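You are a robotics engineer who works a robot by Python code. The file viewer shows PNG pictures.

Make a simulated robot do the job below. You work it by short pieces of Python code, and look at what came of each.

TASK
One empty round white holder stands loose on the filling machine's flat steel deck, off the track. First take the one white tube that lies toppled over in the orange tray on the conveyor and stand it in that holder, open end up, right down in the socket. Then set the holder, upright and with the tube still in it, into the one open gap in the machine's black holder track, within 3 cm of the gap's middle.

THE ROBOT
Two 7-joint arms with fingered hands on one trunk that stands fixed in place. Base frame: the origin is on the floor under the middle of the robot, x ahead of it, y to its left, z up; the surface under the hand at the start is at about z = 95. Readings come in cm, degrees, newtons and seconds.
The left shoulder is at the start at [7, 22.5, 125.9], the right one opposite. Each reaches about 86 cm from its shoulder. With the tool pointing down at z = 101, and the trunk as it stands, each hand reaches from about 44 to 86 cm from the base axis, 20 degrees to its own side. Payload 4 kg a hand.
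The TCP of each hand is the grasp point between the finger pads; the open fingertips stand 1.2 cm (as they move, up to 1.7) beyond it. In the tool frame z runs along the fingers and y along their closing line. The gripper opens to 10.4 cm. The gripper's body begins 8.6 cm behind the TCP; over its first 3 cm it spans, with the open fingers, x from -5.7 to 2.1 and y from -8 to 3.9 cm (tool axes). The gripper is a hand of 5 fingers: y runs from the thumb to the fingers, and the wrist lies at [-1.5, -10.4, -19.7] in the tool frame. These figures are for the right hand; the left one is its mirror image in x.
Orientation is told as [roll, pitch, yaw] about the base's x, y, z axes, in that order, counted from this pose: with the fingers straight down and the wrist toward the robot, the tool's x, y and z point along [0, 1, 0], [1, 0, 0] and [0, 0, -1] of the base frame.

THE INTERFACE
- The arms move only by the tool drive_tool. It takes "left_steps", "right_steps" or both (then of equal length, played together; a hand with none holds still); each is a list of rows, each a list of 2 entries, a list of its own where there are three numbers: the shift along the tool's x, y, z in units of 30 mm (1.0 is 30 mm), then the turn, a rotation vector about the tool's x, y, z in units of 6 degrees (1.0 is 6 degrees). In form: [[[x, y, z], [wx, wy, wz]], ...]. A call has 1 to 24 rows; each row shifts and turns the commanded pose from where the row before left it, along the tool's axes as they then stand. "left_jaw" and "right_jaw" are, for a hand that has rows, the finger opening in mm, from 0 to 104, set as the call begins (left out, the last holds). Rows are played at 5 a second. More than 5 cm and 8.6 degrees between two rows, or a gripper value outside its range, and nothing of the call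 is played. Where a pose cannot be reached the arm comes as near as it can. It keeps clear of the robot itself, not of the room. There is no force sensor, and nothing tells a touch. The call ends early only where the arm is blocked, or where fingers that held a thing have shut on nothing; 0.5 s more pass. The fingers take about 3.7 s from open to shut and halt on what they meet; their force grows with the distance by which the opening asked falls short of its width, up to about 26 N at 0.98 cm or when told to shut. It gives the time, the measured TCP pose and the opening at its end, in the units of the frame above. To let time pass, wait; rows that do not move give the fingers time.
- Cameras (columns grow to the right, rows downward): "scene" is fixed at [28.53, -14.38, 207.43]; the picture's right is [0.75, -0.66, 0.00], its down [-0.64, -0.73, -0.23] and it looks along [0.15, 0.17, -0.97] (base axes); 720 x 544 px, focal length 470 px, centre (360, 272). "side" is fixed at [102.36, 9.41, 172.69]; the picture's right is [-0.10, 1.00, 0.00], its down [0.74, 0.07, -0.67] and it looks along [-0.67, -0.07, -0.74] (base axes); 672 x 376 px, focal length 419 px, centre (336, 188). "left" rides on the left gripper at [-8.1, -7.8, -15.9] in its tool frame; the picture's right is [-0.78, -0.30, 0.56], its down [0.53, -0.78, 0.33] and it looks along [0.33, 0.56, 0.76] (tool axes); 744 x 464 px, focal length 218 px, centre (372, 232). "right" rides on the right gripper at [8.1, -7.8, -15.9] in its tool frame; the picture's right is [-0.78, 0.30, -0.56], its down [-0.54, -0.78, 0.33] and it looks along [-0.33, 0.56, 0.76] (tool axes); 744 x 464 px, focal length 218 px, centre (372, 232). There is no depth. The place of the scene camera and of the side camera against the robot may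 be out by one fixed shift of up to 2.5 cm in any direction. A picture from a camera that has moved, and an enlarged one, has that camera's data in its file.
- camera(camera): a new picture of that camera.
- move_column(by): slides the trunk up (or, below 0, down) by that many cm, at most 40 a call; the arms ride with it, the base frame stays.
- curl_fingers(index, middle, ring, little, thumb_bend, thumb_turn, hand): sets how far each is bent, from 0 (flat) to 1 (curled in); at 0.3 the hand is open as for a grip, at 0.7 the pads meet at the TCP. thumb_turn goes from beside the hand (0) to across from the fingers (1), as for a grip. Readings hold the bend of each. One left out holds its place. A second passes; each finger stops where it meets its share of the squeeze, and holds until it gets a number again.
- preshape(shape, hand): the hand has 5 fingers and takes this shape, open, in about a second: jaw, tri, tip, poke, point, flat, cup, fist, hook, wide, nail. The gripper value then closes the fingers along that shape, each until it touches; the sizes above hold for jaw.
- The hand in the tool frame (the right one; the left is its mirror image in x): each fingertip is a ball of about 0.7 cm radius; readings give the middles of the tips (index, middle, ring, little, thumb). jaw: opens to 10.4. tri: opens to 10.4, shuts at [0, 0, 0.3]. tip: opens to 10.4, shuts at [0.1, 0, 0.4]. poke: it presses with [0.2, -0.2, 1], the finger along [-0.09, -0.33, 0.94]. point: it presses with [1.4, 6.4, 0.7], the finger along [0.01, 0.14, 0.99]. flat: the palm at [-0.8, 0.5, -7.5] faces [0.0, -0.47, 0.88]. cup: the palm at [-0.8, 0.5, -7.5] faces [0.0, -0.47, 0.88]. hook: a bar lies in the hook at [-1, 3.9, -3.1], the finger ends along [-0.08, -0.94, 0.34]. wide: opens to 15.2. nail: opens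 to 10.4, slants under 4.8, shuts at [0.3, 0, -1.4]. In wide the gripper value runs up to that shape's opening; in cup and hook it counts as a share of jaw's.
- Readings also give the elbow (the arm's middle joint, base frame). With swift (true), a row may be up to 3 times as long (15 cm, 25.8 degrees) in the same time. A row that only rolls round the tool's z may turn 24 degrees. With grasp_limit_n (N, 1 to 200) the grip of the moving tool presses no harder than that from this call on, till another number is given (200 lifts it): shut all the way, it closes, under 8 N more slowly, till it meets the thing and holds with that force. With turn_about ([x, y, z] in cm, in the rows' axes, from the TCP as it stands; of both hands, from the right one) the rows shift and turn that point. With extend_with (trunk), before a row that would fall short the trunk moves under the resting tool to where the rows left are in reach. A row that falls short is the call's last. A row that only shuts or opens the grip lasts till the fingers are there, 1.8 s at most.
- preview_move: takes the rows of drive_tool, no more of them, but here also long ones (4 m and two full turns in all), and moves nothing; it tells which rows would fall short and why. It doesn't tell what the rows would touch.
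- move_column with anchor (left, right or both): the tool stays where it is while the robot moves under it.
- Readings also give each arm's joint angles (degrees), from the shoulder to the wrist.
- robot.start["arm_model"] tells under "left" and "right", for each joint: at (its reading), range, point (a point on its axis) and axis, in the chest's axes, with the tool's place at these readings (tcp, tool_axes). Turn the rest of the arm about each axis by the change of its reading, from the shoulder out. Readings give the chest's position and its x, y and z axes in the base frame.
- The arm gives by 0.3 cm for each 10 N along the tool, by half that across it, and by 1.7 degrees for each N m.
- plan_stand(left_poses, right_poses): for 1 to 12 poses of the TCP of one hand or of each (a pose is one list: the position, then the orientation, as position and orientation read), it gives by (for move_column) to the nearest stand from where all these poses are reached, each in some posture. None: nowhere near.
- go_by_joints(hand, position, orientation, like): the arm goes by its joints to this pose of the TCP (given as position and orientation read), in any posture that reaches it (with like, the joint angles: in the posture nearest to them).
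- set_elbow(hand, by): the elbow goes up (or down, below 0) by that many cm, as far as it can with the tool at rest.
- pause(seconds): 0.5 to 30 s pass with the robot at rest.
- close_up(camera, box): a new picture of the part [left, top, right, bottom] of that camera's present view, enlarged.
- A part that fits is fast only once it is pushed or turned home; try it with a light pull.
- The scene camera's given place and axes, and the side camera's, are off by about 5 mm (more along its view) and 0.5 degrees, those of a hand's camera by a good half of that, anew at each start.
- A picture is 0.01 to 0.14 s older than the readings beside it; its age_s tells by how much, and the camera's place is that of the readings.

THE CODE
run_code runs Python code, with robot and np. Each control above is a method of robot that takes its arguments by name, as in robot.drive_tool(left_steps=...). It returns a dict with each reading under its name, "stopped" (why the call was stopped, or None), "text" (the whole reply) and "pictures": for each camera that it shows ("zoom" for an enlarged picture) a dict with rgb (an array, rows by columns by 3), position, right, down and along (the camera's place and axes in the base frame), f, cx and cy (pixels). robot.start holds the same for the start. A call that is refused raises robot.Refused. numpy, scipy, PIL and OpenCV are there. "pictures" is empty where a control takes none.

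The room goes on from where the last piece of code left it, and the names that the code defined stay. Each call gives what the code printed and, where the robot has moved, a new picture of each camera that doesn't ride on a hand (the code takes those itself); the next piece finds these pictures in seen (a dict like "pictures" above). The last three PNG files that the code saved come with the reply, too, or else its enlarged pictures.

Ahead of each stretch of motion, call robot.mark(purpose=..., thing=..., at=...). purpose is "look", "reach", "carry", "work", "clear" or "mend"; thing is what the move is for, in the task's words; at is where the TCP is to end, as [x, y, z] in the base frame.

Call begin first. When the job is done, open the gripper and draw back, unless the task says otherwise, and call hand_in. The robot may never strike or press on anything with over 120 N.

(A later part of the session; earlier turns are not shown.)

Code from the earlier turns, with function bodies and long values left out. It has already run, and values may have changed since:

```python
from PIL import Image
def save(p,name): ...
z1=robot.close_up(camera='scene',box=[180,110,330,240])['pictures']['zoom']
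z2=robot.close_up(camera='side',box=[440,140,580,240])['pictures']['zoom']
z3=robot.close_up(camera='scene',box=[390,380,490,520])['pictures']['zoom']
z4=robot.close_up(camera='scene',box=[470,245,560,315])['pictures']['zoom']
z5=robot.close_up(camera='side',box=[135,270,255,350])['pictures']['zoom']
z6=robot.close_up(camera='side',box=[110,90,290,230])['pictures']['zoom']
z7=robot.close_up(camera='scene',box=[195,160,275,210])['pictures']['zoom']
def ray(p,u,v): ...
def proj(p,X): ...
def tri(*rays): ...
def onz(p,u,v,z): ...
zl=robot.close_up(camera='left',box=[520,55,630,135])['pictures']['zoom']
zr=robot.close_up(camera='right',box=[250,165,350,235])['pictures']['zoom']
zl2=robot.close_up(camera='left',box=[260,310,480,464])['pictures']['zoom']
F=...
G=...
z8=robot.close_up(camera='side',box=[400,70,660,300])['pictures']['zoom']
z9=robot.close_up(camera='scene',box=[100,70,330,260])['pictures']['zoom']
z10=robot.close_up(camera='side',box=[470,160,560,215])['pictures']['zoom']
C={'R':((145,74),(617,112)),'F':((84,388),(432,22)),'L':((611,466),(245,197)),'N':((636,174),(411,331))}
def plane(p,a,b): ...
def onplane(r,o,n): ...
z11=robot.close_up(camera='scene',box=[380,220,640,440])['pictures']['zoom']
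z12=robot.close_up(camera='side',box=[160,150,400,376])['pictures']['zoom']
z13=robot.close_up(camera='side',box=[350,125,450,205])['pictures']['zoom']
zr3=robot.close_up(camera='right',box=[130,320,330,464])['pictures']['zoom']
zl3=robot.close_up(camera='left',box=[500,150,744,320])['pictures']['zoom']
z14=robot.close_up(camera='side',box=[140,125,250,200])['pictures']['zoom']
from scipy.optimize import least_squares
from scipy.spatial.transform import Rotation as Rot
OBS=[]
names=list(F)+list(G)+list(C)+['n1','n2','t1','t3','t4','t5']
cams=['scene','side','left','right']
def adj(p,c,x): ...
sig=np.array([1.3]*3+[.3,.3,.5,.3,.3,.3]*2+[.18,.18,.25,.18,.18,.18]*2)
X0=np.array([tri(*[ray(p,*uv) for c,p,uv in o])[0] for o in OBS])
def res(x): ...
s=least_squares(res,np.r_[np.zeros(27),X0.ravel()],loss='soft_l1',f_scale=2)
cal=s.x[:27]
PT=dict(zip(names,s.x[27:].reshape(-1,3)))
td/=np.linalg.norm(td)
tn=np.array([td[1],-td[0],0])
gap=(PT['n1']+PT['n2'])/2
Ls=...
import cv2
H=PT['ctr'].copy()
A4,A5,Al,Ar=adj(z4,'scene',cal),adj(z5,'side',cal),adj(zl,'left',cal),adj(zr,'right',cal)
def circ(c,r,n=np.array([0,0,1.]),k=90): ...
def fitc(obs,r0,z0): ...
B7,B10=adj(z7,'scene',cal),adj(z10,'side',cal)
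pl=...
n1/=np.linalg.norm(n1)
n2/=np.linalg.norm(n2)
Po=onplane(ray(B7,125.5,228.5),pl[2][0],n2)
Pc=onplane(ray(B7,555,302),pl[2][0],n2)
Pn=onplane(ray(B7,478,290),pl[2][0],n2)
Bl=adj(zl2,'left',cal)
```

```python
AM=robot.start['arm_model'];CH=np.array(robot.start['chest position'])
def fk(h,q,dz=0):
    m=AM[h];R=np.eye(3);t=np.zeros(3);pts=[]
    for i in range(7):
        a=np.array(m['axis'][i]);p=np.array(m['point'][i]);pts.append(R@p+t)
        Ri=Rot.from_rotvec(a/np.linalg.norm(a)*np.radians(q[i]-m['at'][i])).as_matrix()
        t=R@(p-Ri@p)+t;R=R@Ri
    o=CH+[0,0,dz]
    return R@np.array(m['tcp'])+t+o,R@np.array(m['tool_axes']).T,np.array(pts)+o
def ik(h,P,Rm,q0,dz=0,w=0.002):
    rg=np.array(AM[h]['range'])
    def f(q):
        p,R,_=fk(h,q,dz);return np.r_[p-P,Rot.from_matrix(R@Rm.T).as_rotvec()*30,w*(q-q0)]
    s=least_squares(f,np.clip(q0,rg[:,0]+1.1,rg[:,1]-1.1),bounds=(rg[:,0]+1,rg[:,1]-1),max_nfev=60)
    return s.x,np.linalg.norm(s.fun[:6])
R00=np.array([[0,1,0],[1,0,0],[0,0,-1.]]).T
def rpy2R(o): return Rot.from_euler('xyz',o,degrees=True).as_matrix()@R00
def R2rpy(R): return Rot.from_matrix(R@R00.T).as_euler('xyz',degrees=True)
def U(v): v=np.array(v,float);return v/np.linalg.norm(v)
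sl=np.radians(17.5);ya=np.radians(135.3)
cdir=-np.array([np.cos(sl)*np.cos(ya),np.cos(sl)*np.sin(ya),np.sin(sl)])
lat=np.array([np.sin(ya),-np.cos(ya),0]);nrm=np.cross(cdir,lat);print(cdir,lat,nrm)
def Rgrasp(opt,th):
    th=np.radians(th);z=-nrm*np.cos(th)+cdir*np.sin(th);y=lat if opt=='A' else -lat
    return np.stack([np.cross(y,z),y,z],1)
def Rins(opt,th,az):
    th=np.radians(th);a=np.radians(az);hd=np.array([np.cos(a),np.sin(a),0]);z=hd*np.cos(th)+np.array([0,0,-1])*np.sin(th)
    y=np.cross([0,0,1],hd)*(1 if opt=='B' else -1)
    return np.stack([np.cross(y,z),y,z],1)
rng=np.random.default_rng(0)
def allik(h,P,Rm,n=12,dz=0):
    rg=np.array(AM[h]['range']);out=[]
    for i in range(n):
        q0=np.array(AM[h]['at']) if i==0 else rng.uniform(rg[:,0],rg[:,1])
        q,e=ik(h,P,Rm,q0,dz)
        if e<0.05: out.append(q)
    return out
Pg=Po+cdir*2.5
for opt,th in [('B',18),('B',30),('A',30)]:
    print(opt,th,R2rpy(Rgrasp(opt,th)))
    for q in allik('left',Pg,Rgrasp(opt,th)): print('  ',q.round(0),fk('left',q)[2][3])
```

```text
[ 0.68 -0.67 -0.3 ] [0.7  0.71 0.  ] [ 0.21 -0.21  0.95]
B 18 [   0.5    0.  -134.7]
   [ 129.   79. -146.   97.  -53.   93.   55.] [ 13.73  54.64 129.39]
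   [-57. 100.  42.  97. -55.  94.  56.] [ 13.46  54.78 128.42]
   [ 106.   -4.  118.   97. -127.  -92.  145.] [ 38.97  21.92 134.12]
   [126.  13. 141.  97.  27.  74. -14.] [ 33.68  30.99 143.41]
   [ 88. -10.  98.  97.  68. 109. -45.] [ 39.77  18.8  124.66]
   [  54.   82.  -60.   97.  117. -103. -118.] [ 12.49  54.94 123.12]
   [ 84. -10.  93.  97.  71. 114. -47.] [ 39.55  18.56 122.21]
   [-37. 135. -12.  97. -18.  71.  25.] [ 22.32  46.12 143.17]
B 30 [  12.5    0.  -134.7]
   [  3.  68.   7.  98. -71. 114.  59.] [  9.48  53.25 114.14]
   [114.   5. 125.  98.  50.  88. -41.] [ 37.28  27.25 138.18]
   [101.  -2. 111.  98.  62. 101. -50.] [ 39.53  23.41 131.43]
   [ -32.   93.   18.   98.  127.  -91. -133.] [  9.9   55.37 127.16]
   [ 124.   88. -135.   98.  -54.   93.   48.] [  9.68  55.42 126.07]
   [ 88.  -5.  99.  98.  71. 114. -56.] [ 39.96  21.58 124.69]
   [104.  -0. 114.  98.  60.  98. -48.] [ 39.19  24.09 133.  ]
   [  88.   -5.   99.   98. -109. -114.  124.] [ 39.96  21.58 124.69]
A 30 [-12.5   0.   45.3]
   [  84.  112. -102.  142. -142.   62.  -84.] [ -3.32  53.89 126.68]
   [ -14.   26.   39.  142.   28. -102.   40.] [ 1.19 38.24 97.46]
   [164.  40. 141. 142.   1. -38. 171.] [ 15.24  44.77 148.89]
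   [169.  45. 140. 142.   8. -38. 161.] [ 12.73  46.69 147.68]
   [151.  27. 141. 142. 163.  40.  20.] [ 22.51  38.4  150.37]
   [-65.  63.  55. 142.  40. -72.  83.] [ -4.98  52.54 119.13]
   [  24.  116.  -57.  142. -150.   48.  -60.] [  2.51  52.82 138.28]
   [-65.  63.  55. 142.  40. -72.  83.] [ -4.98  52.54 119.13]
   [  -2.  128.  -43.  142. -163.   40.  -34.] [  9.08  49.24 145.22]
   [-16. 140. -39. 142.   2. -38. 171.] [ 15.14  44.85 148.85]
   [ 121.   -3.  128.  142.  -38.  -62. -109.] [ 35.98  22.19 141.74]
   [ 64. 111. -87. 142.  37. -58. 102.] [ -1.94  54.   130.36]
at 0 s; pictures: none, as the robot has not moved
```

```python
Pi=np.array([H[0],H[1],100.1+11.3-2.5])
for opt,th in [('B',18),('B',30),('A',30)]:
  for az in (-100,-80,-60,-40,-20,0,20):
    Rm=Rins(opt,th,az);w=Pi+Rm@[1.5,-10.4,-19.7];d=np.linalg.norm(w-[7,22.5,125.9])
    print(opt,th,az,R2rpy(Rm),'wrist',w,round(d,1),'cam',Pi+Rm@[-8.1,-7.8,-15.9])
    if d<65:
      for q in allik('left',Pi,Rm,n=5): print('      ',q.round(0),fk('left',q)[2][3])
```

```text
B 18 -100 [-72.   0. -10.] wrist [ 63.58  -0.21 113.56] 62.2 cam [ 65.    -7.15 121.52]
       [  64.  -11.  -41.   35.  -90.   35. -162.] [ 36.53  15.15 113.15]
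       [ 59. -22.  -1.  35.  54. -47.  12.] [ 34.26  10.07 112.06]
       [ 70.  -6. -64.  35. 116. -28.  15.] [ 37.82  17.15 115.41]
       [ 59. -22.  -1.  35.  54. -47.  12.] [ 34.27  10.07 112.07]
       [  89.   -8. -129.   35.   48.   24.  147.] [ 39.34  16.14 124.21]
B 18 -80 [-72.   0.  10.] wrist [ 56.91  -3.82 113.56] 57.8 cam [ 60.61  -9.85 121.52]
       [  57.   -6.  -51.   59. -152.   26.  -90.] [ 34.92  17.69 108.99]
       [  72.    1.  -82.   59. -162.   19.  -47.] [ 38.4   21.06 115.87]
       [  94.   -4. -124.   59.  163.   18.   34.] [ 39.74  18.43 126.86]
B 18 -60 [-72.   0.  30.] wrist [ 51.88  -9.5  113.56] 56.5 cam [ 57.42 -13.9  121.52]
       [ 101.  -15. -135.   64. -163.   42.   26.] [ 38.23  12.77 130.41]
       [ 101.  -15. -135.   64. -163.   42.   26.] [ 38.21  12.75 130.44]
       [ 49. -14. -45.  64. 163.  42. -59.] [ 31.63  12.9  106.15]
       [ 69.  -4. -81.  64.  -4. -46. 155.] [ 37.65  18.12 114.51]
B 18 -40 [-72.   0.  50.] wrist [ 49.09 -16.55 113.56] 58.7 cam [ 55.81 -18.79 121.52]
       [  86.  -18. -111.   54. -163.   67.    3.] [ 37.71  10.72 123.15]
       [  86.  -18. -111.   54. -163.   67.    3.] [ 37.71  10.72 123.15]
       [  90.  -19. -118.   54. -157.   65.    7.] [ 37.53  10.   124.83]
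B 18 -20 [-72.   0.  70.] wrist [ 48.89 -24.13 113.56] 63.9 cam [ 55.96 -23.94 121.52]
B 18 0 [-72.   0.  90.] wrist [ 51.29 -31.33 113.56] 70.8 cam [ 57.87 -28.73 121.52]
B 18 20 [-72.   0. 110.] wrist [ 56.   -37.27 113.56] 78.3 cam [ 61.3  -32.57 121.52]
B 30 -100 [-60.   0. -10.] wrist [ 63.34  -1.58 117.45] 61.8 cam [ 64.49 -10.   123.86]
       [  69.   -9.  -53.   38.  -99.   36. -148.] [ 37.7   15.96 115.74]
       [ 62. -22.  -6.  38.  42. -51.  21.] [ 34.75   9.91 113.22]
       [ 82.  -5. -90.  38. 126. -23.  26.] [ 39.32  17.84 121.15]
       [  80.   -5.  -85.   38.  -63.   25. -152.] [ 39.17  17.81 120.24]
       [ 63. -17. -23.  38.  55. -46.  26.] [ 35.8   12.32 113.43]
B 30 -80 [-60.   0.  10.] wrist [ 57.15  -5.19 117.45] 57.9 cam [ 61.12 -12.71 123.86]
       [  66.   -4.  -62.   58. -148.   36.  -85.] [ 37.29  18.4  113.48]
       [ 84.  -1. -97.  58.  38. -24. 127.] [ 39.71  20.11 122.25]
       [ 85.  -1. -99.  58.  38. -23. 130.] [ 39.77  20.   122.95]
       [ 50. -22. -20.  58.  14. -46.  59.] [ 31.44   9.49 107.94]
B 30 -60 [-60.   0.  30.] wrist [ 52.57 -10.7  117.45] 57.0 cam [ 58.87 -16.41 123.86]
       [  79.   -6.  -89.   62. -163.   51.  -35.] [ 38.96  17.15 119.66]
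       [ 51. -19. -39.  62. -12. -53. 104.] [ 31.77  10.3  107.82]
       [ 49. -22. -34.  62. -15. -52. 100.] [ 30.8    9.08 107.39]
B 30 -40 [-60.   0.  50.] wrist [ 50.16 -17.45 117.45] 59.4 cam [ 58.03 -20.65 123.86]
       [  81.  -17.  -94.   51. -163.   70.  -21.] [ 37.43  10.67 121.05]
       [  96.  -22. -122.   51. -137.   62.   -6.] [ 36.83   8.52 128.13]
       [  96.  -22. -122.   51. -137.   62.   -6.] [ 36.83   8.52 128.11]
B 30 -20 [-60.   0.  70.] wrist [ 50.19 -24.61 117.45] 64.5 cam [ 58.68 -24.93 123.86]
B 30 0 [-60.   0.  90.] wrist [ 52.68 -31.33 117.45] 71.1 cam [ 60.77 -28.73 123.86]
B 30 20 [-60.   0. 110.] wrist [ 57.31 -36.79 117.45] 78.2 cam [ 64.02 -31.58 123.86]
A 30 -100 [ 60.   0. 170.] wrist [ 83.56  -6.67 120.05] 82.1 cam [ 81.26  -4.73 109.84]
A 30 -80 [  60.    0. -170.] wrist [ 77.9   -3.06 120.05] 75.6 cam [ 75.07  -2.02 109.84]
A 30 -60 [  60.    0. -150.] wrist [ 71.34  -1.6  120.05] 69.0 cam [ 68.33  -1.59 109.84]
A 30 -40 [  60.    0. -130.] wrist [ 64.68  -2.48 120.05] 63.1 cam [ 61.85  -3.5  109.84]
       [  93.  -13. -128.   27. -163.  -45. -157.] [ 38.75  13.49 126.35]
       [ 76. -13. -56.  27. -72.  53.  43.] [ 38.15  13.71 119.44]
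       [ 82. -10. -82.  27. -42.  47.  39.] [ 38.8   14.65 121.83]
       [  91.  -12. -119.   27.    5.   44.   26.] [ 38.89  13.99 125.55]
A 30 -20 [  60.    0. -110.] wrist [ 58.72  -5.58 120.05] 59.1 cam [ 56.41  -7.5  109.84]
       [ 100.   -8. -125.   53. -163.   -9. -150.] [ 39.09  16.22 130.41]
       [ 103.  -11. -134.   53. -133.  -12. -171.] [ 38.54  14.86 131.99]
       [  73.   -5.  -68.   53. -103.   32.   93.] [ 38.46  17.84 117.12]
A 30 0 [ 60.   0. -90.] wrist [ 54.18 -10.53 120.05] 57.9 cam [ 52.67 -13.13 109.84]
       [  97.  -10. -115.   58. -141.   21. -171.] [ 39.    15.07 129.12]
       [  57.  -19.  -39.   58. -163.   46.  117.] [ 33.48  10.52 110.26]
       [ 54. -22. -33.  58.  14. -47. -68.] [ 32.41   9.1  109.65]
A 30 20 [ 60.   0. -70.] wrist [ 51.6  -16.73 120.05] 59.7 cam [ 51.07 -19.69 109.84]
       [  91.  -18. -106.   50. -147.   45. -168.] [ 37.75  10.47 126.  ]
       [ 70. -19. -67.  50.   6. -52. -14.] [ 35.98   9.91 116.36]
       [ 65. -22. -56.  50.  -2. -52. -22.] [ 34.52   8.58 114.13]
       [ 75. -18. -76.  50.  12. -51.  -8.] [ 36.88  10.62 118.44]
at 0 s; pictures: none, as the robot has not moved
```

```python
from scipy.spatial.transform import Slerp
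from scipy.special import comb
ST={h:(np.array(robot.start[h+'_position'],float),rpy2R(robot.start[h+'_orientation'])) for h in ('left','right')}
def rows(poses,start):
    p,R=start;out=[]
    for p2,R2 in poses:
        out.append([list(map(float,R.T@(p2-p)/3)),list(map(float,np.degrees(Rot.from_matrix(R.T@R2).as_rotvec())/6))]);p,R=p2,R2
    return out
def ease(n,a=0.25):
    t=(np.arange(n)+.5)/n;v=np.minimum(1,np.minimum(t,1-t)/a+0.08);return np.cumsum(v)/v.sum()
def bez(P,s):
    P=np.array(P,float);n=len(P)-1;return sum(comb(n,i)*s**i*(1-s)**(n-i)*P[i] for i in range(n+1))
def path(P,Ra,Rb,n,r0=0,r1=1,a=0.25):
    S=Slerp([0,1],Rot.from_matrix([Ra,Rb]))
    return [(bez(P,s),S(np.clip((s-r0)/(r1-r0),0,1)).as_matrix()) for s in ease(n,a)]
def lim(rw): return max(np.linalg.norm(r[0])*3 for r in rw),max(np.linalg.norm(r[1])*6 for r in rw)
def sim(h,poses,q,dz=0,every=2):
    for i,(p,R) in enumerate(poses):
        q,e=ik(h,p,R,q,dz)
        if i%every==every-1 or e>.05: print(i,p,R2rpy(R),q.round(0),round(e,2),fk(h,q,dz)[2][3])
    return q
Rg=Rgrasp('B',17.5)
Gc=Po+cdir*3.0           # tube axis point under the thumb
Pg=Gc-Rg[:,2]*0.3
Ppre=Pg+[0,0,6]
p1=path([ST['left'][0],[46,27,122],[Pg[0],Pg[1],121],Ppre],ST['left'][1],Rg,24,0,0.92,a=0.2)
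r1=rows(p1,ST['left']);print(Pg,lim(r1))
q=sim('left',p1,np.array(AM['left']['at']))
print(robot.preview_move(left_steps=r1)['text'])
```

```text
[ 34.97  42.55 100.55] (np.float64(2.3717799824329084), np.float64(7.330426075346862))
1 [ 50.23  13.63 121.6 ] [ 0.    0.   -4.23] [  95.   42.  -66.  117. -109.   99. -116.] 0.0 [ 32.42  43.33 128.85]
3 [ 49.09  16.74 121.64] [  0.     0.   -14.56] [  92.   51.  -62.  119. -104.   93. -130.] 0.0 [ 29.23  46.82 127.73]
5 [ 47.24  21.1  121.56] [  0.     0.   -29.22] [  88.   61.  -57.  119.  -93.   85. -151.] 0.0 [ 24.31  50.59 126.45]
7 [ 45.22  25.33 121.25] [  0.     0.   -43.88] [  63.   57.  -23.  118.  -90.   99. -171.] 0.85 [ 24.32  49.73 119.05]
8 [ 44.17  27.35 120.98] [  0.     0.   -51.22] [  58.   49.  -10.  120.  -90.  112. -171.] 4.19 [ 26.66  46.99 115.82]
9 [ 43.12  29.31 120.63] [  0.     0.   -58.55] [  57.   49.   -7.  122.  -84.  114. -171.] 7.2 [ 26.4   47.17 115.74]
10 [ 42.08  31.18 120.19] [  0.     0.   -65.88] [  57.   50.   -6.  123.  -78.  114. -171.] 10.2 [ 25.72  47.81 116.03]
11 [ 41.06  32.95 119.64] [  0.     0.   -73.21] [  56.   51.   -4.  125.  -73.  114. -171.] 13.16 [ 25.26  48.19 116.18]
12 [ 40.08  34.61 118.98] [  0.     0.   -80.54] [  56.   52.   -3.  127.  -67.  114. -171.] 16.03 [ 25.04  48.36 116.2 ]
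13 [ 39.15  36.15 118.2 ] [  0.     0.   -87.87] [  56.   52.   -2.  130.  -61.  114. -171.] 18.79 [ 25.08  48.3  116.11]
14 [ 38.27  37.55 117.29] [  0.    0.  -95.2] [  56.   51.   -0.  132.  -55.  114. -171.] 21.4 [ 25.41  48.   115.95]
15 [ 37.47  38.8  116.24] [   0.      0.   -102.53] [  57.   49.    1.  135.  -49.  114. -171.] 23.8 [ 26.06  47.43 115.73]
16 [ 36.76  39.9  115.05] [   0.      0.   -109.86] [  58.   47.    3.  138.  -41.  114. -171.] 25.95 [ 27.08  46.51 115.48]
17 [ 36.15  40.83 113.69] [   0.      0.   -117.19] [  59.   43.    6.  141.  -32.  114. -171.] 27.78 [ 28.52  45.1  115.22]
18 [ 35.65  41.56 112.17] [   0.      0.   -124.52] [  61.   38.   10.  143.  -21.  114. -171.] 29.21 [ 30.38  43.04 114.97]
19 [ 35.28  42.11 110.48] [   0.      0.   -131.85] [  62.   31.   18.  143.   -6.  114. -171.] 30.19 [ 32.48  40.17 114.65]
21 [ 34.99  42.51 107.77] [   0.     0.  -134.7] [ 97. -11.  95.  98.  58. 113. -45.] 0.0 [ 39.5   18.14 129.64]
23 [ 34.97  42.55 106.55] [   0.     0.  -134.7] [ 96. -11.  96.  98.  60. 112. -45.] 0.0 [ 39.58  18.2  128.97]
left hand would fall short: row 8, 9, 10, 11, 12, 13, 14, 15, 16, 17, 18, 19, 20, 21, 24 (row 8: joint 7 at its end (1 is at the shoulder); short by 0.5 cm and 1.0 degrees; another posture of the arm reaches the last pose; with extend_with the robot looks for a place from which the rows are in reach)
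left fingertips at the last pose, as now bent (base frame): [[30.5, 38.9, 106.3], [31.7, 37.6, 106.2], [32.8, 36.3, 106.6], [34.1, 35.5, 108.5], [39.2, 46.8, 106.4]]
at 0 s; pictures: scene, side
```

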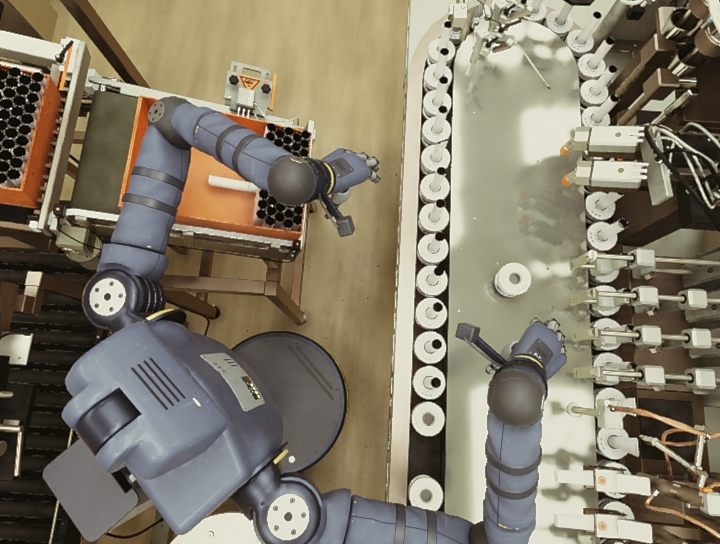

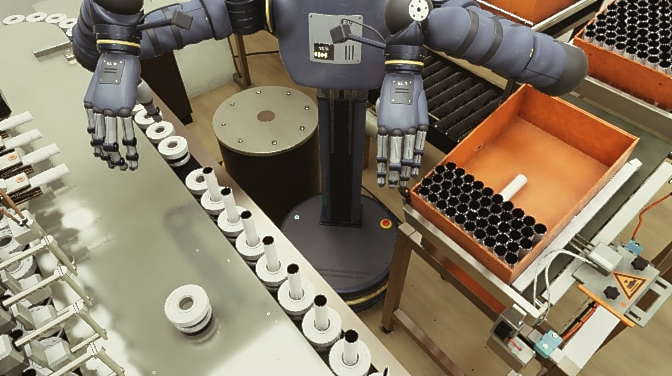

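```python
def jpath(h,qa,qb,n=10,dz=0):
    for s in np.linspace(0,1,n+1):
        q=qa+(qb-qa)*s;p,R,pts=fk(h,q,dz);print(round(s,2),p,R2rpy(R),'z',R[:,2],q.round(0),'el',pts[3],'wr',pts[5])
q0=np.array(AM['left']['at'])
qB,e=ik('left',Pg+[0,0,12],Rg,np.array([90,80,-95,105,-60,100,55.]));print(e)
jpath('left',q0,qB)
Ri=Rins('B',17.5,-80)
qI,e=ik('left',np.array([H[0],H[1],114]),Ri,np.array([80,0,-85,58,-140,25,-60.]));print(e)
jpath('left',qB,qI)
qI2,e=ik('left',np.array([H[0],H[1],114]),Ri,np.array([80,0,-85,58,30,-25,120.]));print(e)
jpath('left',qB,qI2)
print('A')
for dz in (0,8):
    RA=Rgrasp('A',28)
    qA,e=ik('left',Pg+[0,0,12],RA,q0,dz);print(dz,e,qA)
qAI,e=ik('left',np.array([H[0],H[1],114]),Rins('A',28,-5),np.array([95,-10,-110,58,-140,21,-160.]),8);print(e)
jpath('left',qA,qAI,dz=8)
```

```text
0.0020227830206207696
0.0 [ 50.6   12.35 121.66] [-0.01 -0.01 -0.01] z [ 0. -0. -1.] [  96.   39.  -67.  115. -111.  102. -111.] el [ 33.59  41.73 129.36] wr [ 40.16  13.85 141.38]
0.1 [ 50.45  15.09 120.24] [-7.49  7.9  19.36] z [-0.09 -0.17 -0.98] [  97.   43.  -70.  114. -105.  103.  -93.] el [ 32.02  43.66 129.76] wr [ 41.87  16.37 140.85]
0.2 [ 50.32  18.03 119.07] [-11.37  16.5   39.63] z [-0.09 -0.33 -0.94] [ 99.  47. -74. 112. -99. 104. -74.] el [ 30.31  45.49 130.05] wr [ 43.36  19.22 140.29]
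0.3 [ 50.09  21.25 118.04] [-11.4   24.47  61.63] z [-0.02 -0.45 -0.89] [100.  52. -77. 110. -93. 105. -56.] el [ 28.47  47.19 130.24] wr [ 44.6   22.38 139.69]
0.4 [ 49.58  24.74 117.06] [-7.64 30.39 85.99] z [ 0.1  -0.51 -0.85] [102.  56. -81. 108. -87. 107. -38.] el [ 26.51  48.76 130.3 ] wr [ 45.54  25.81 139.03]
0.5 [ 48.61  28.4  116.07] [ -1.13  32.84 112.34] z [ 0.22 -0.49 -0.84] [103.  60. -85. 106. -81. 108. -20.] el [ 24.45  50.18 130.23] wr [ 46.14  29.45 138.27]
0.6 [ 47.03  32.07 115.08] [  5.7   31.1  138.89] z [ 0.32 -0.41 -0.85] [105.  65. -88. 104. -75. 109.  -2.] el [ 22.3   51.46 130.03] wr [ 46.37  33.26 137.4 ]
0.7 [ 44.77  35.51 114.14] [ 10.16  25.57 163.62] z [ 0.36 -0.29 -0.89] [106.  69. -92. 102. -69. 110.  16.] el [ 20.09  52.57 129.69] wr [ 46.22  37.17 136.39]
0.8 [ 41.89  38.51 113.33] [  10.81   17.55 -174.16] z [ 0.31 -0.16 -0.94] [108.  73. -95. 101. -63. 112.  34.] el [ 17.82  53.51 129.22] wr [ 45.67  41.13 135.22]
0.9 [ 38.55  40.88 112.77] [   7.38    8.55 -153.91] z [ 0.19 -0.05 -0.98] [109.  78. -99.  99. -57. 113.  52.] el [ 15.52  54.28 128.61] wr [ 44.72  45.07 133.85]
1.0 [ 34.97  42.55 112.55] [   0.     0.  -134.7] z [ 0. -0. -1.] [ 111.   82. -102.   97.  -51.  114.   70.] el [ 13.21  54.87 127.86] wr [ 43.37  48.92 132.27]
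0.0005777663482464185
0.0 [ 34.97  42.55 112.55] [   0.     0.  -134.7] z [ 0. -0. -1.] [ 111.   82. -102.   97.  -51.  114.   70.] el [ 13.21  54.87 127.86] wr [ 43.37  48.92 132.27]
0.1 [ 43.07  41.42 110.89] [   6.2    13.09 -143.49] z [ 0.25  0.05 -0.97] [ 107.   74. -100.   93.  -61.  105.   58.] el [ 17.56  53.64 128.85] wr [ 47.27  45.32 132.5 ]
0.2 [ 51.31  39.3  109.89] [   9.64   27.01 -154.96] z [ 0.48  0.04 -0.88] [103.  66. -97.  90. -72.  96.  45.] el [ 21.84  51.79 129.25] wr [ 50.86  41.11 132.18]
0.3 [ 59.22  35.74 109.59] [   8.63   40.91 -170.59] z [ 0.66 -0.04 -0.75] [100.  58. -95.  86. -82.  87.  32.] el [ 25.89  49.37 129.06] wr [ 54.01  36.37 131.34]
0.4 [ 66.23  30.48 109.86] [ -0.31  53.13 166.15] z [ 0.78 -0.19 -0.6 ] [ 96.  50. -92.  83. -92.  78.  20.] el [ 29.59  46.43 128.34] wr [ 56.61  31.2  130.04]
0.5 [ 71.82  23.59 110.5 ] [-21.78  60.2  130.63] z [ 0.81 -0.37 -0.46] [  93.   42.  -90.   80. -102.   69.    7.] el [ 32.81  43.02 127.13] wr [ 58.55  25.67 128.38]
0.6 [ 75.57  15.37 111.29] [-48.75  57.75  89.81] z [ 0.75 -0.56 -0.35] [  89.   34.  -87.   76. -112.   60.   -5.] el [ 35.45  39.21 125.55] wr [ 59.77  19.9  126.45]
0.7 [ 77.25   6.31 112.09] [-65.46  47.16  59.35] z [ 0.63 -0.73 -0.28] [  85.   26.  -85.   73. -122.   51.  -18.] el [ 37.42  35.07 123.67] wr [ 60.21  13.98 124.38]
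0.8 [ 76.83  -3.06 112.81] [-72.32  32.72  38.74] z [ 0.47 -0.85 -0.26] [  82.   18.  -83.   69. -133.   42.  -30.] el [ 38.67  30.69 121.64] wr [ 59.87   8.   122.29]
0.9 [ 74.49 -12.27 113.43] [-73.9   16.7   23.18] z [ 0.3  -0.91 -0.27] [  78.   10.  -80.   66. -143.   33.  -43.] el [ 39.17  26.16 119.56] wr [ 58.74   2.05 120.29]
1.0 [ 70.49 -20.93 114.  ] [-72.5   0.   10. ] z [ 0.17 -0.94 -0.3 ] [  75.    2.  -78.   62. -153.   23.  -55.] el [ 38.91  21.56 117.57] wr [ 56.86  -3.77 118.5 ]
0.00031270162286320874
0.0 [ 34.97  42.55 112.55] [   0.     0.  -134.7] z [ 0. -0. -1.] [ 111.   82. -102.   97.  -51.  114.   70.] el [ 13.21  54.87 127.86] wr [ 43.37  48.92 132.27]
0.1 [ 41.23  35.33 113.42] [   8.06   -3.46 -127.43] z [ 0.08 -0.13 -0.99] [ 107.   74. -100.   93.  -43.  100.   76.] el [ 17.56  53.64 128.85] wr [ 47.26  45.32 132.49]
0.2 [ 46.86  27.42 114.94] [  14.07  -10.73 -119.8 ] z [ 0.12 -0.28 -0.95] [104.  66. -97.  90. -36.  87.  81.] el [ 21.83  51.8  129.26] wr [ 50.86  41.13 132.16]
0.3 [ 51.84  19.35 117.01] [  16.75  -20.98 -111.56] z [ 0.14 -0.42 -0.89] [100.  58. -95.  86. -28.  73.  87.] el [ 25.88  49.38 129.1 ] wr [ 54.01  36.4  131.31]
0.4 [ 56.26  11.58 119.34] [  14.53  -32.92 -101.26] z [ 0.14 -0.56 -0.81] [ 96.  50. -93.  83. -20.  59.  92.] el [ 29.57  46.44 128.39] wr [ 56.61  31.23 130.01]
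0.5 [ 60.27   4.49 121.52] [  4.73 -44.39 -85.72] z [ 0.13 -0.69 -0.71] [ 93.  42. -90.  80. -12.  45.  98.] el [ 32.79  43.04 127.22] wr [ 58.55  25.72 128.36]
0.6 [ 63.96  -1.76 123.01] [-15.81 -51.41 -61.12] z [ 0.12 -0.79 -0.6 ] [ 89.  34. -88.  76.  -4.  32. 103.] el [ 35.43  39.23 125.66] wr [ 59.77  19.94 126.44]
0.7 [ 67.23  -7.19 123.27] [-41.99 -48.95 -31.87] z [ 0.12 -0.86 -0.49] [ 86.  26. -86.  73.   3.  18. 109.] el [ 37.42  35.1  123.82] wr [ 60.22  14.02 124.37]
0.8 [ 69.78 -12.02 121.89] [-60.68 -36.98 -10.39] z [ 0.13 -0.91 -0.39] [ 82.  18. -83.  69.  11.   4. 115.] el [ 38.68  30.73 121.81] wr [ 59.87   8.03 122.28]
0.9 [ 71.09 -16.52 118.72] [-69.83 -19.66   2.12] z [ 0.15 -0.93 -0.32] [ 79.  10. -81.  66.  19. -10. 120.] el [ 39.2   26.21 119.76] wr [ 58.75   2.07 120.29]
1.0 [ 70.49 -20.93 114.  ] [-72.5   0.   10. ] z [ 0.17 -0.94 -0.3 ] [ 75.   2. -78.  62.  27. -23. 126.] el [ 38.97  21.61 117.79] wr [ 56.86  -3.77 118.5 ]
A
0 0.0011739595767276667 [  96.24  109.29  -80.08  142.85 -113.19   84.65  -98.5 ]
8 0.4283273850422915 [  83.61  110.35  -90.68  143.   -130.07   69.87  -90.  ]
0.0002527064646013907
0.0 [ 35.23  42.8  112.52] [-10.5    0.42  45.19] z [ 0.12 -0.13 -0.98] [  84.  110.  -91.  143. -130.   70.  -90.] el [ -2.6   54.1  134.98] wr [ 24.38  39.07 131.71]
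0.1 [ 41.85  40.95 111.45] [-8.94 -2.04 32.44] z [ 0.11 -0.11 -0.99] [  84.   99.  -93.  134. -132.   64.  -98.] el [  4.04  55.4  134.11] wr [ 30.03  38.82 130.32]
0.2 [ 48.29  37.92 110.41] [-6.06 -5.04 19.51] z [ 0.12 -0.07 -0.99] [  85.   87.  -96.  126. -135.   59. -106.] el [ 10.82  55.3  133.43] wr [ 35.69  37.24 128.88]
0.3 [ 54.36  33.74 109.5 ] [-1.7  -8.19  6.22] z [ 0.14 -0.01 -0.99] [  86.   75.  -98.  117. -137.   54. -113.] el [ 17.46  53.8  132.98] wr [ 41.08  34.38 127.48]
0.4 [ 59.87  28.46 108.82] [  4.24 -11.08  -7.59] z [ 0.2   0.05 -0.98] [  87.   63. -100.  109. -139.   48. -121.] el [ 23.65  50.97 132.75] wr [ 45.95  30.35 126.22]
0.5 [ 64.63  22.15 108.47] [ 11.75 -13.24 -22.01] z [ 0.28  0.1  -0.95] [  88.   51. -103.  100. -141.   43. -129.] el [ 29.14  46.93 132.74] wr [ 50.09  25.28 125.17]
0.6 [ 68.47  14.91 108.54] [ 20.66 -14.2  -36.99] z [ 0.4   0.14 -0.91] [  89.   39. -105.   92. -143.   37. -137.] el [ 33.69  41.86 132.92] wr [ 53.33  19.36 124.38]
0.7 [ 71.2    6.83 109.11] [ 30.62 -13.52 -52.24] z [ 0.53  0.15 -0.84] [  90.   27. -108.   83. -146.   32. -144.] el [ 37.11  35.98 133.25] wr [ 55.52  12.77 123.91]
0.8 [ 72.59  -1.96 110.21] [ 41.13 -10.94 -67.31] z [ 0.66  0.12 -0.74] [  91.   16. -110.   75. -148.   27. -152.] el [ 39.24  29.52 133.66] wr [ 56.55   5.7  123.78]
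0.9 [ 72.43 -11.29 111.85] [ 51.71  -6.39 -81.7 ] z [ 0.79  0.05 -0.62] [  92.    4. -113.   66. -150.   21. -160.] el [ 40.    22.77 134.11] wr [ 56.32  -1.65 124.  ]
1.0 [ 70.49 -20.93 114.  ] [ 62.   0. -95.] z [ 0.88 -0.08 -0.47] [  92.   -8. -115.   58. -152.   16. -168.] el [ 39.36  16.01 134.51] wr [ 54.75  -9.07 124.58]
at 0 s; pictures: none, as the robot has not moved
```

```python
qP,e=ik('left',Pg+[0,0,5],Rg,np.array([115,80,-115,98,-52,105,63.]));print(e,qP)
qB,e=ik('left',Pg+[0,0,14],Rg,np.array([118,78,-118,98,-52,108,63.]));print(e,qB)
ctrl=[q0,q0+(qB-q0)*0.4,q0+(qB-q0)*0.8,qB,qP]
def dense2poses(fn,n,a=0.2,wr=0.25):
    ss=np.linspace(0,1,300);D=[fn(s) for s in ss]
    dl=[np.hypot(np.linalg.norm(D[i+1][0]-D[i][0]),wr*np.degrees(Rot.from_matrix(D[i][1].T@D[i+1][1]).magnitude())) for i in range(299)]
    cl=np.r_[0,np.cumsum(dl)];cl/=cl[-1]
    return [fn(np.interp(e,cl,ss)) for e in ease(n,a)]
p1=dense2poses(lambda s:fk('left',bez(ctrl,s))[:2],24,wr=0.2);p1[-1]=(Pg+[0,0,5],Rg)
p1=[(p,Rot.from_matrix(R).as_matrix()) for p,R in p1]
r1=rows(p1,ST['left']);print(lim(r1))
for p,R in p1: print(p,R2rpy(R),'cam',p+R@[-8.1,-7.8,-15.9])
print(robot.preview_move(left_steps=r1)['text'])
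Pab=np.array([H[0],H[1],113.5])
for az in (-80,-90,-70):
    Ri=Rins('B',17.5,az)
    p2=path([Pg+[0,0,6],Pg+[0,0,20],[55,15,122],[H[0],H[1],122],Pab],Rg,Ri,12,0.1,0.9,a=0.01)
    seq=p1[2::3]+[(Pg,Rg),(Pg+[0,0,6],Rg)]+p2+[(Pab-[0,0,5.5],Ri)]
    print(az,len(seq),robot.preview_move(left_steps=rows(seq,ST['left']))['text'])
```

```text
3.895673890142473e-05 [ 113.14   82.32 -116.92   98.02  -55.04  103.76   62.98]
0.0008431049385254808 [ 130.4    80.21 -121.51   96.1   -48.02  114.     69.7 ]
(np.float64(2.3187170824967964), np.float64(13.026088385881273))
[ 50.58  12.66 121.51] [-0.85  0.75  2.12] cam [ 43.28   4.52 137.63]
[ 50.54  13.32 121.22] [-2.52  2.39  6.66] cam [ 44.33   5.15 137.78]
[ 50.48  14.35 120.82] [-4.76  4.97 13.62] cam [ 45.91   6.29 137.95]
[ 50.42  15.76 120.34] [-7.16  8.48 23.06] cam [ 47.97   8.14 138.1 ]
[ 50.34  17.56 119.85] [-9.2  12.77 34.82] cam [ 50.29  10.88 138.14]
[ 50.24  19.41 119.42] [-10.26  16.84  46.76] cam [ 52.26  14.06 138.04]
[ 50.1   21.31 119.04] [-10.39  20.57  58.92] cam [ 53.8   17.57 137.79]
[ 49.88  23.24 118.69] [-9.65 23.82 71.37] cam [ 54.84  21.3  137.42]
[ 49.55  25.2  118.34] [-8.12 26.47 84.12] cam [ 55.35  25.15 136.93]
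[ 49.11  27.17 117.99] [-5.94 28.41 97.16] cam [ 55.34  29.02 136.34]
[ 48.53  29.12 117.61] [ -3.27  29.52 110.39] cam [ 54.82  32.81 135.67]
[ 47.79  31.05 117.2 ] [ -0.35  29.74 123.69] cam [ 53.82  36.43 134.92]
[ 46.9   32.91 116.75] [  2.55  29.01 136.88] cam [ 52.4   39.81 134.11]
[ 45.84  34.68 116.26] [  5.15  27.36 149.78] cam [ 50.61  42.89 133.27]
[ 44.62  36.34 115.71] [  7.19  24.82 162.24] cam [ 48.52  45.62 132.39]
[ 43.25  37.85 115.1 ] [  8.46  21.51 174.18] cam [ 46.22  47.96 131.48]
[ 41.75  39.2  114.39] [   8.82   17.53 -174.43] cam [ 43.8   49.89 130.54]
[ 40.15  40.35 113.55] [   8.16   13.09 -163.57] cam [ 41.36  51.42 129.53]
[ 38.5   41.28 112.47] [   6.42    8.41 -153.26] cam [ 39.02  52.54 128.35]
[ 36.9   41.96 110.94] [   3.75    3.97 -143.82] cam [ 36.94  53.29 126.78]
[ 35.82  42.31 109.1 ] [   1.48    1.24 -137.83] cam [ 35.64  53.62 124.95]
[ 35.28  42.46 107.36] [   0.36    0.19 -135.33] cam [ 35.02  53.74 123.24]
[ 35.05  42.53 106.14] [   0.04   -0.01 -134.73] cam [ 34.78  53.78 122.03]
[ 34.97  42.55 105.55] [   0.     0.  -134.7] cam [ 34.7   53.79 121.45]
every row is in reach
left fingertips at the last pose, as now bent (base frame): [[30.5, 38.9, 105.3], [31.6, 37.6, 105.2], [32.8, 36.3, 105.6], [34.1, 35.5, 107.5], [39.2, 46.8, 105.4]]
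-80 23 every row is in reach
left fingertips at the last pose, as now bent (base frame): [[76.3, -20.4, 108.6], [76.3, -20.0, 106.9], [76.3, -19.1, 105.4], [75.6, -16.9, 104.6], [64.7, -22.1, 108.0]]
-90 23 every row is in reach
left fingertips at the last pose, as now bent (base frame): [[76.3, -21.4, 108.5], [76.4, -21.0, 106.9], [76.5, -20.1, 105.4], [76.2, -17.8, 104.5], [64.6, -21.1, 108.0]]
-70 23 every row is in reach
left fingertips at the last pose, as now bent (base frame): [[76.1, -19.4, 108.5], [76.1, -18.9, 106.9], [75.9, -18.1, 105.4], [74.8, -16.0, 104.5], [65.0, -23.1, 108.0]]
at 0 s; pictures: scene, side
```

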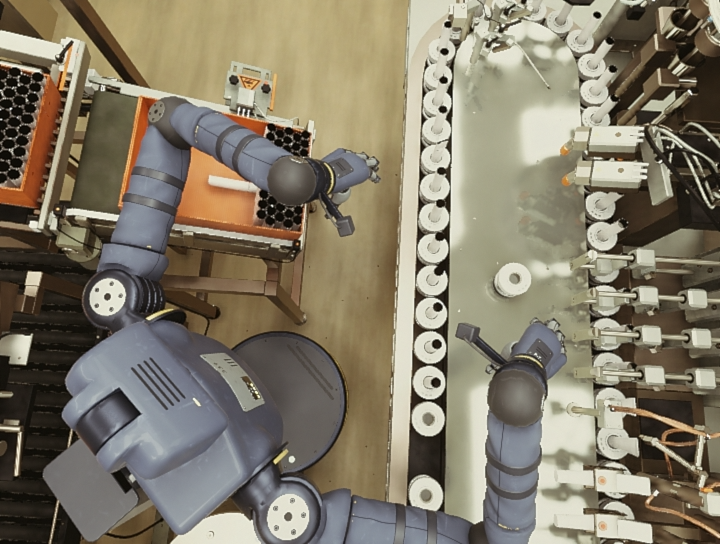

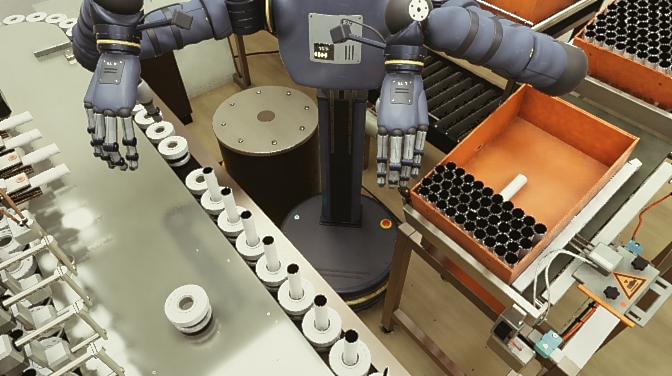

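```python
CMD=dict(ST)
def show(r,h):
    print('t',r['time'],'stopped',r['stopped'])
    for k in ('position','orientation','grip_width','bend','fingertips','joint angles','elbow'): print(' ',k,r[h+'_'+k])
    print('  chest',r['chest position'])
def go(h,poses,jaw=None,**kw):
    rw=rows(poses,CMD[h]);a={h+'_steps':rw}
    if jaw is not None:a[h+'_jaw']=jaw
    r=robot.drive_tool(**a,**kw);CMD[h]=poses[-1];show(r,h);print('  aimed',poses[-1][0],R2rpy(poses[-1][1]));return r
robot.mark(purpose='reach',thing='toppled white tube',at=[float(v) for v in Pg])
r=robot.preshape(shape='tri',hand='left');show(r,'left')
r=go('left',p1,jaw=50,swift=True)
L1=robot.camera(camera='left')['pictures']['left'];save(L1,'L1.png')
print(r['text'])
```

```text
t 0.9 stopped None
  position [50.64, 12.36, 121.58]
  orientation [0.0, 0.0, 0.0]
  grip_width 10.17
  bend [0.31, 0.3, 0.92, 0.92, 0.3, 0.97]
  fingertips [[-0.9, 5.74, 0.29], [0.96, 5.85, 0.35], [2.47, -0.7, -4.92], [3.66, -0.9, -5.58], [0.01, -5.89, 0.19]]
  joint angles [95.6, 38.8, -66.9, 115.4, -111.1, 101.8, -110.6]
  elbow [33.79, 41.63, 129.12]
  chest [-0.04, -0.04, 125.93]
t 6.1 stopped None
  position [34.99, 42.48, 105.6]
  orientation [-0.1, -0.1, -134.9]
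  grip_width 4.95
  bend [0.51, 0.51, 0.95, 0.96, 0.51, 1.0]
  fingertips [[-0.92, 3.14, 0.36], [0.79, 3.17, 0.36], [2.52, -0.66, -5.51], [3.67, -0.74, -6.09], [-0.09, -3.29, 0.27]]
  joint angles [103.7, 82.9, -106.1, 98.2, -55.8, 105.2, 63.9]
  elbow [13.02, 54.98, 126.49]
  chest [0.04, -0.04, 125.85]
  aimed [ 34.97  42.55 105.55] [   0.     0.  -134.7]
time: 6.1
left_position: [34.99, 42.48, 105.6]
left_orientation: [-0.1, -0.1, -134.9]
left_grip_width: 4.95
left_shape: tri
left_bend: [0.51, 0.51, 0.95, 0.96, 0.51, 1.0]
left_fingertips: [[-0.92, 3.14, 0.36], [0.79, 3.17, 0.36], [2.52, -0.66, -5.51], [3.67, -0.74, -6.09], [-0.09, -3.29, 0.27]]
left_joint angles: [103.7, 82.9, -106.1, 98.2, -55.8, 105.2, 63.9]
left_elbow: [13.02, 54.98, 126.49]
right_position: [52.84, -28.26, 123.89]
right_orientation: [0.0, 0.0, 0.0]
right_grip_width: 10.37
right_shape: jaw
right_bend: [0.3, 0.3, 0.3, 0.3, 0.3, 0.97]
right_fingertips: [[0.58, 5.74, 0.24], [-1.01, 5.93, 0.46], [-2.77, 5.98, -0.03], [-4.27, 5.75, -1.87], [0.03, -5.87, 0.26]]
right_joint angles: [82.2, 55.2, -45.2, 109.3, -111.0, 102.6, -138.0]
right_elbow: [26.76, -48.76, 124.51]
left joints allow a turn about the tool's z of: [230.0, -110.0]
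trunk travel left (down, up): [-75.4, 18.6]
chest position: [0.04, -0.04, 125.85]
chest axes: [[1.0, 0.0, -0.0002], [0.0, 1.0, -0.0002], [0.0002, 0.0002, 1.0]]
at 6 s; pictures: scene, side, L1.png
```

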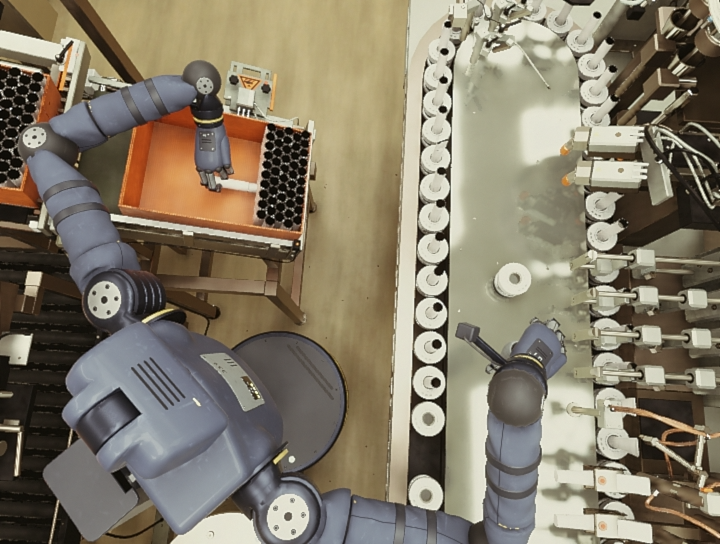

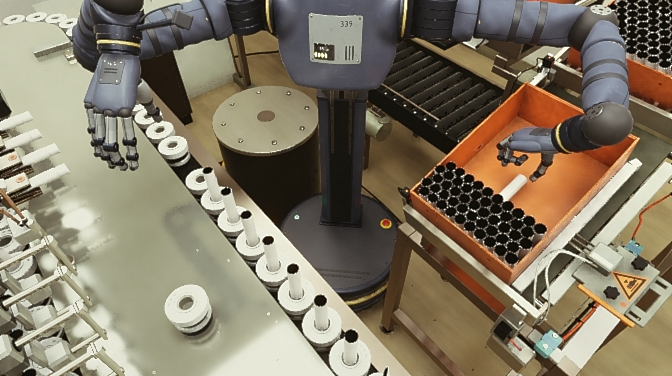

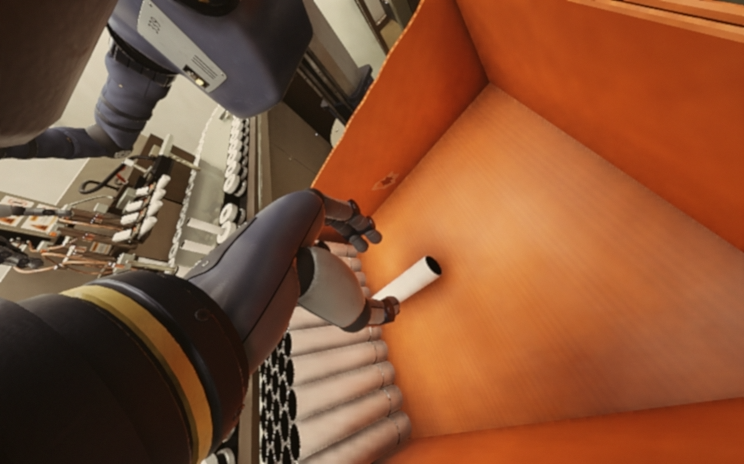

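```python
def pose(r,h): return np.array(r[h+'_position'],float),rpy2R(r[h+'_orientation'])
def draw(p,curves=(),balls=(),name='o.png'):
    im=np.ascontiguousarray(np.asarray(p['rgb']).astype(np.uint8)).copy()
    for cv in curves:
        for u in proj(p,cv): cv2.circle(im,(int(round(u[0]-.5)),int(round(u[1]-.5))),1,(0,200,255),-1)
    for b,rad in balls:
        for u in proj(p,circ(b,rad,U(b-p['position']),30)): cv2.circle(im,(int(round(u[0]-.5)),int(round(u[1]-.5))),1,(0,255,0),-1)
    Image.fromarray(im).save(name)
def zoom(c,box): return robot.close_up(camera=c,box=box)['pictures']['zoom']
rA=r;p,R=pose(r,'left');tips=[p+R@t for t in r['left_fingertips']]
y1=zoom('left',[330,200,470,330]);y2=zoom('side',[480,120,580,205]);y3=zoom('scene',[180,140,275,210])
for c,y in zip(('left','side','scene'),(y1,y2,y3)):
    draw(adj(y,c,cal),[circ(Po,1.17,cdir,30),circ(Pc,1.17,cdir,30)],[(tips[i],.7) for i in (0,1,4)],c+'.png')
```

```text
at 6 s; pictures: left.png, side.png, scene.png
```

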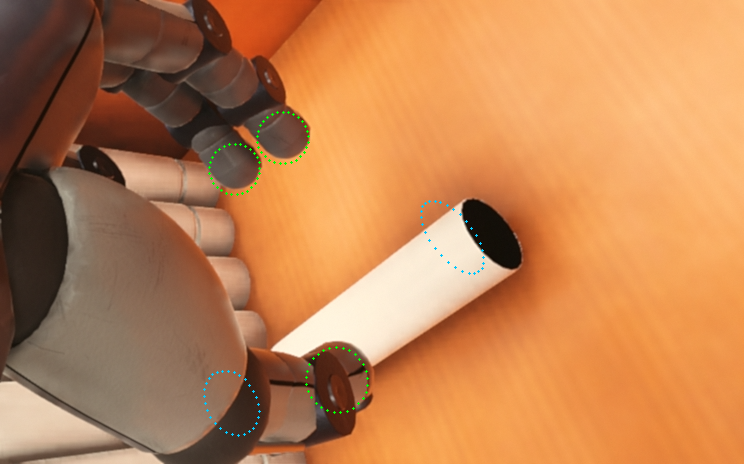

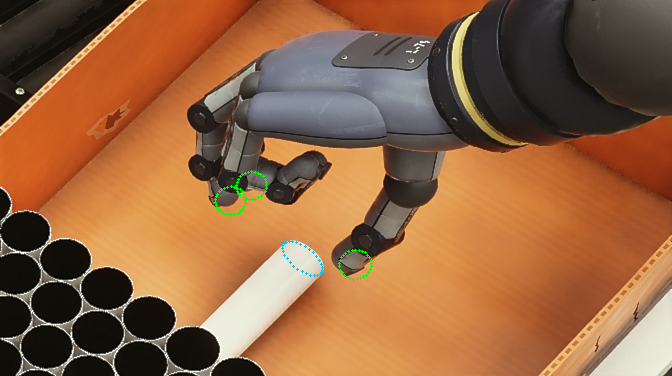

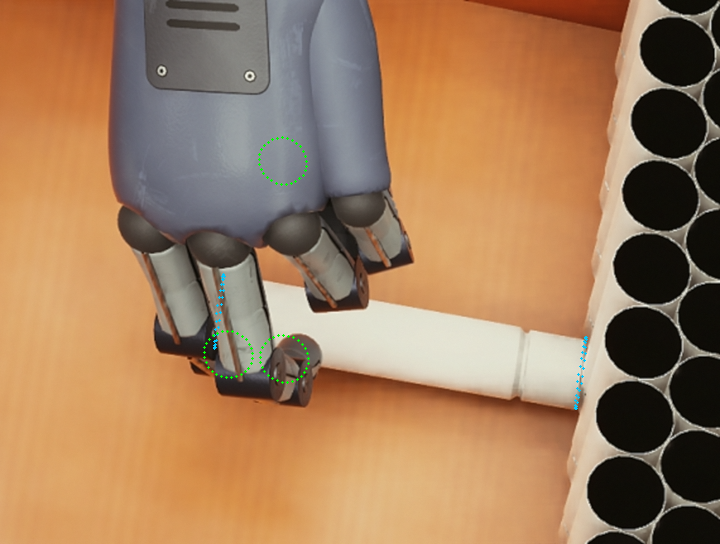

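```python
zc=c if isinstance(c,dict) else None
y4=zoom('scene',[165,45,245,115]);y5=zoom('side',[560,85,650,160]);y6=zoom('left',[330,20,560,220])
w=p+R@[1.5,-10.4,-19.7]
draw(adj(y4,'scene',cal),[],[(w,3.7)],'a.png');draw(adj(y5,'side',cal),[],[(w,3.7)],'b.png');save(y6,'c.png')
print(y1['position'],p+R@[-8.1,-7.8,-15.9],y1['f'])
s0=robot.start
for h,m in (('left',1),('right',-1)):
    pp,RR=pose(s0,h);ww=pp+RR@[1.5*m,-10.4,-19.7]
    print(h,'wrist',proj(adj(z1 if m>0 else z11,'scene',cal),ww),'tips',proj(adj(z13 if m>0 else z6,'side',cal),[pp+RR@t for t in s0[h+'_fingertips']]).round(0).tolist())
print(tri(ray(adj(y1,'left',cal),492,234),ray(B7,125.5,228.5),ray(adj(y2,'side',cal),302,258)),Po)
```

```text
[ 34.87  53.99 121.39] [ 34.8   53.72 121.5 ] 779.2
left wrist [502.61 293.79] tips [[255.0, 279.0], [307.0, 287.0], [358.0, 284.0], [408.0, 243.0], [279.0, 51.0]]
right wrist [372.8  444.03] tips [[157.0, 204.0], [131.0, 207.0], [98.0, 200.0], [63.0, 173.0], [223.0, 79.0]]
(array([ 32.6 ,  45.03, 100.5 ]), [0.33, 0.37, 0.34]) [ 32.93  44.57 101.15]
at 6 s; pictures: a.png, b.png, c.png
```

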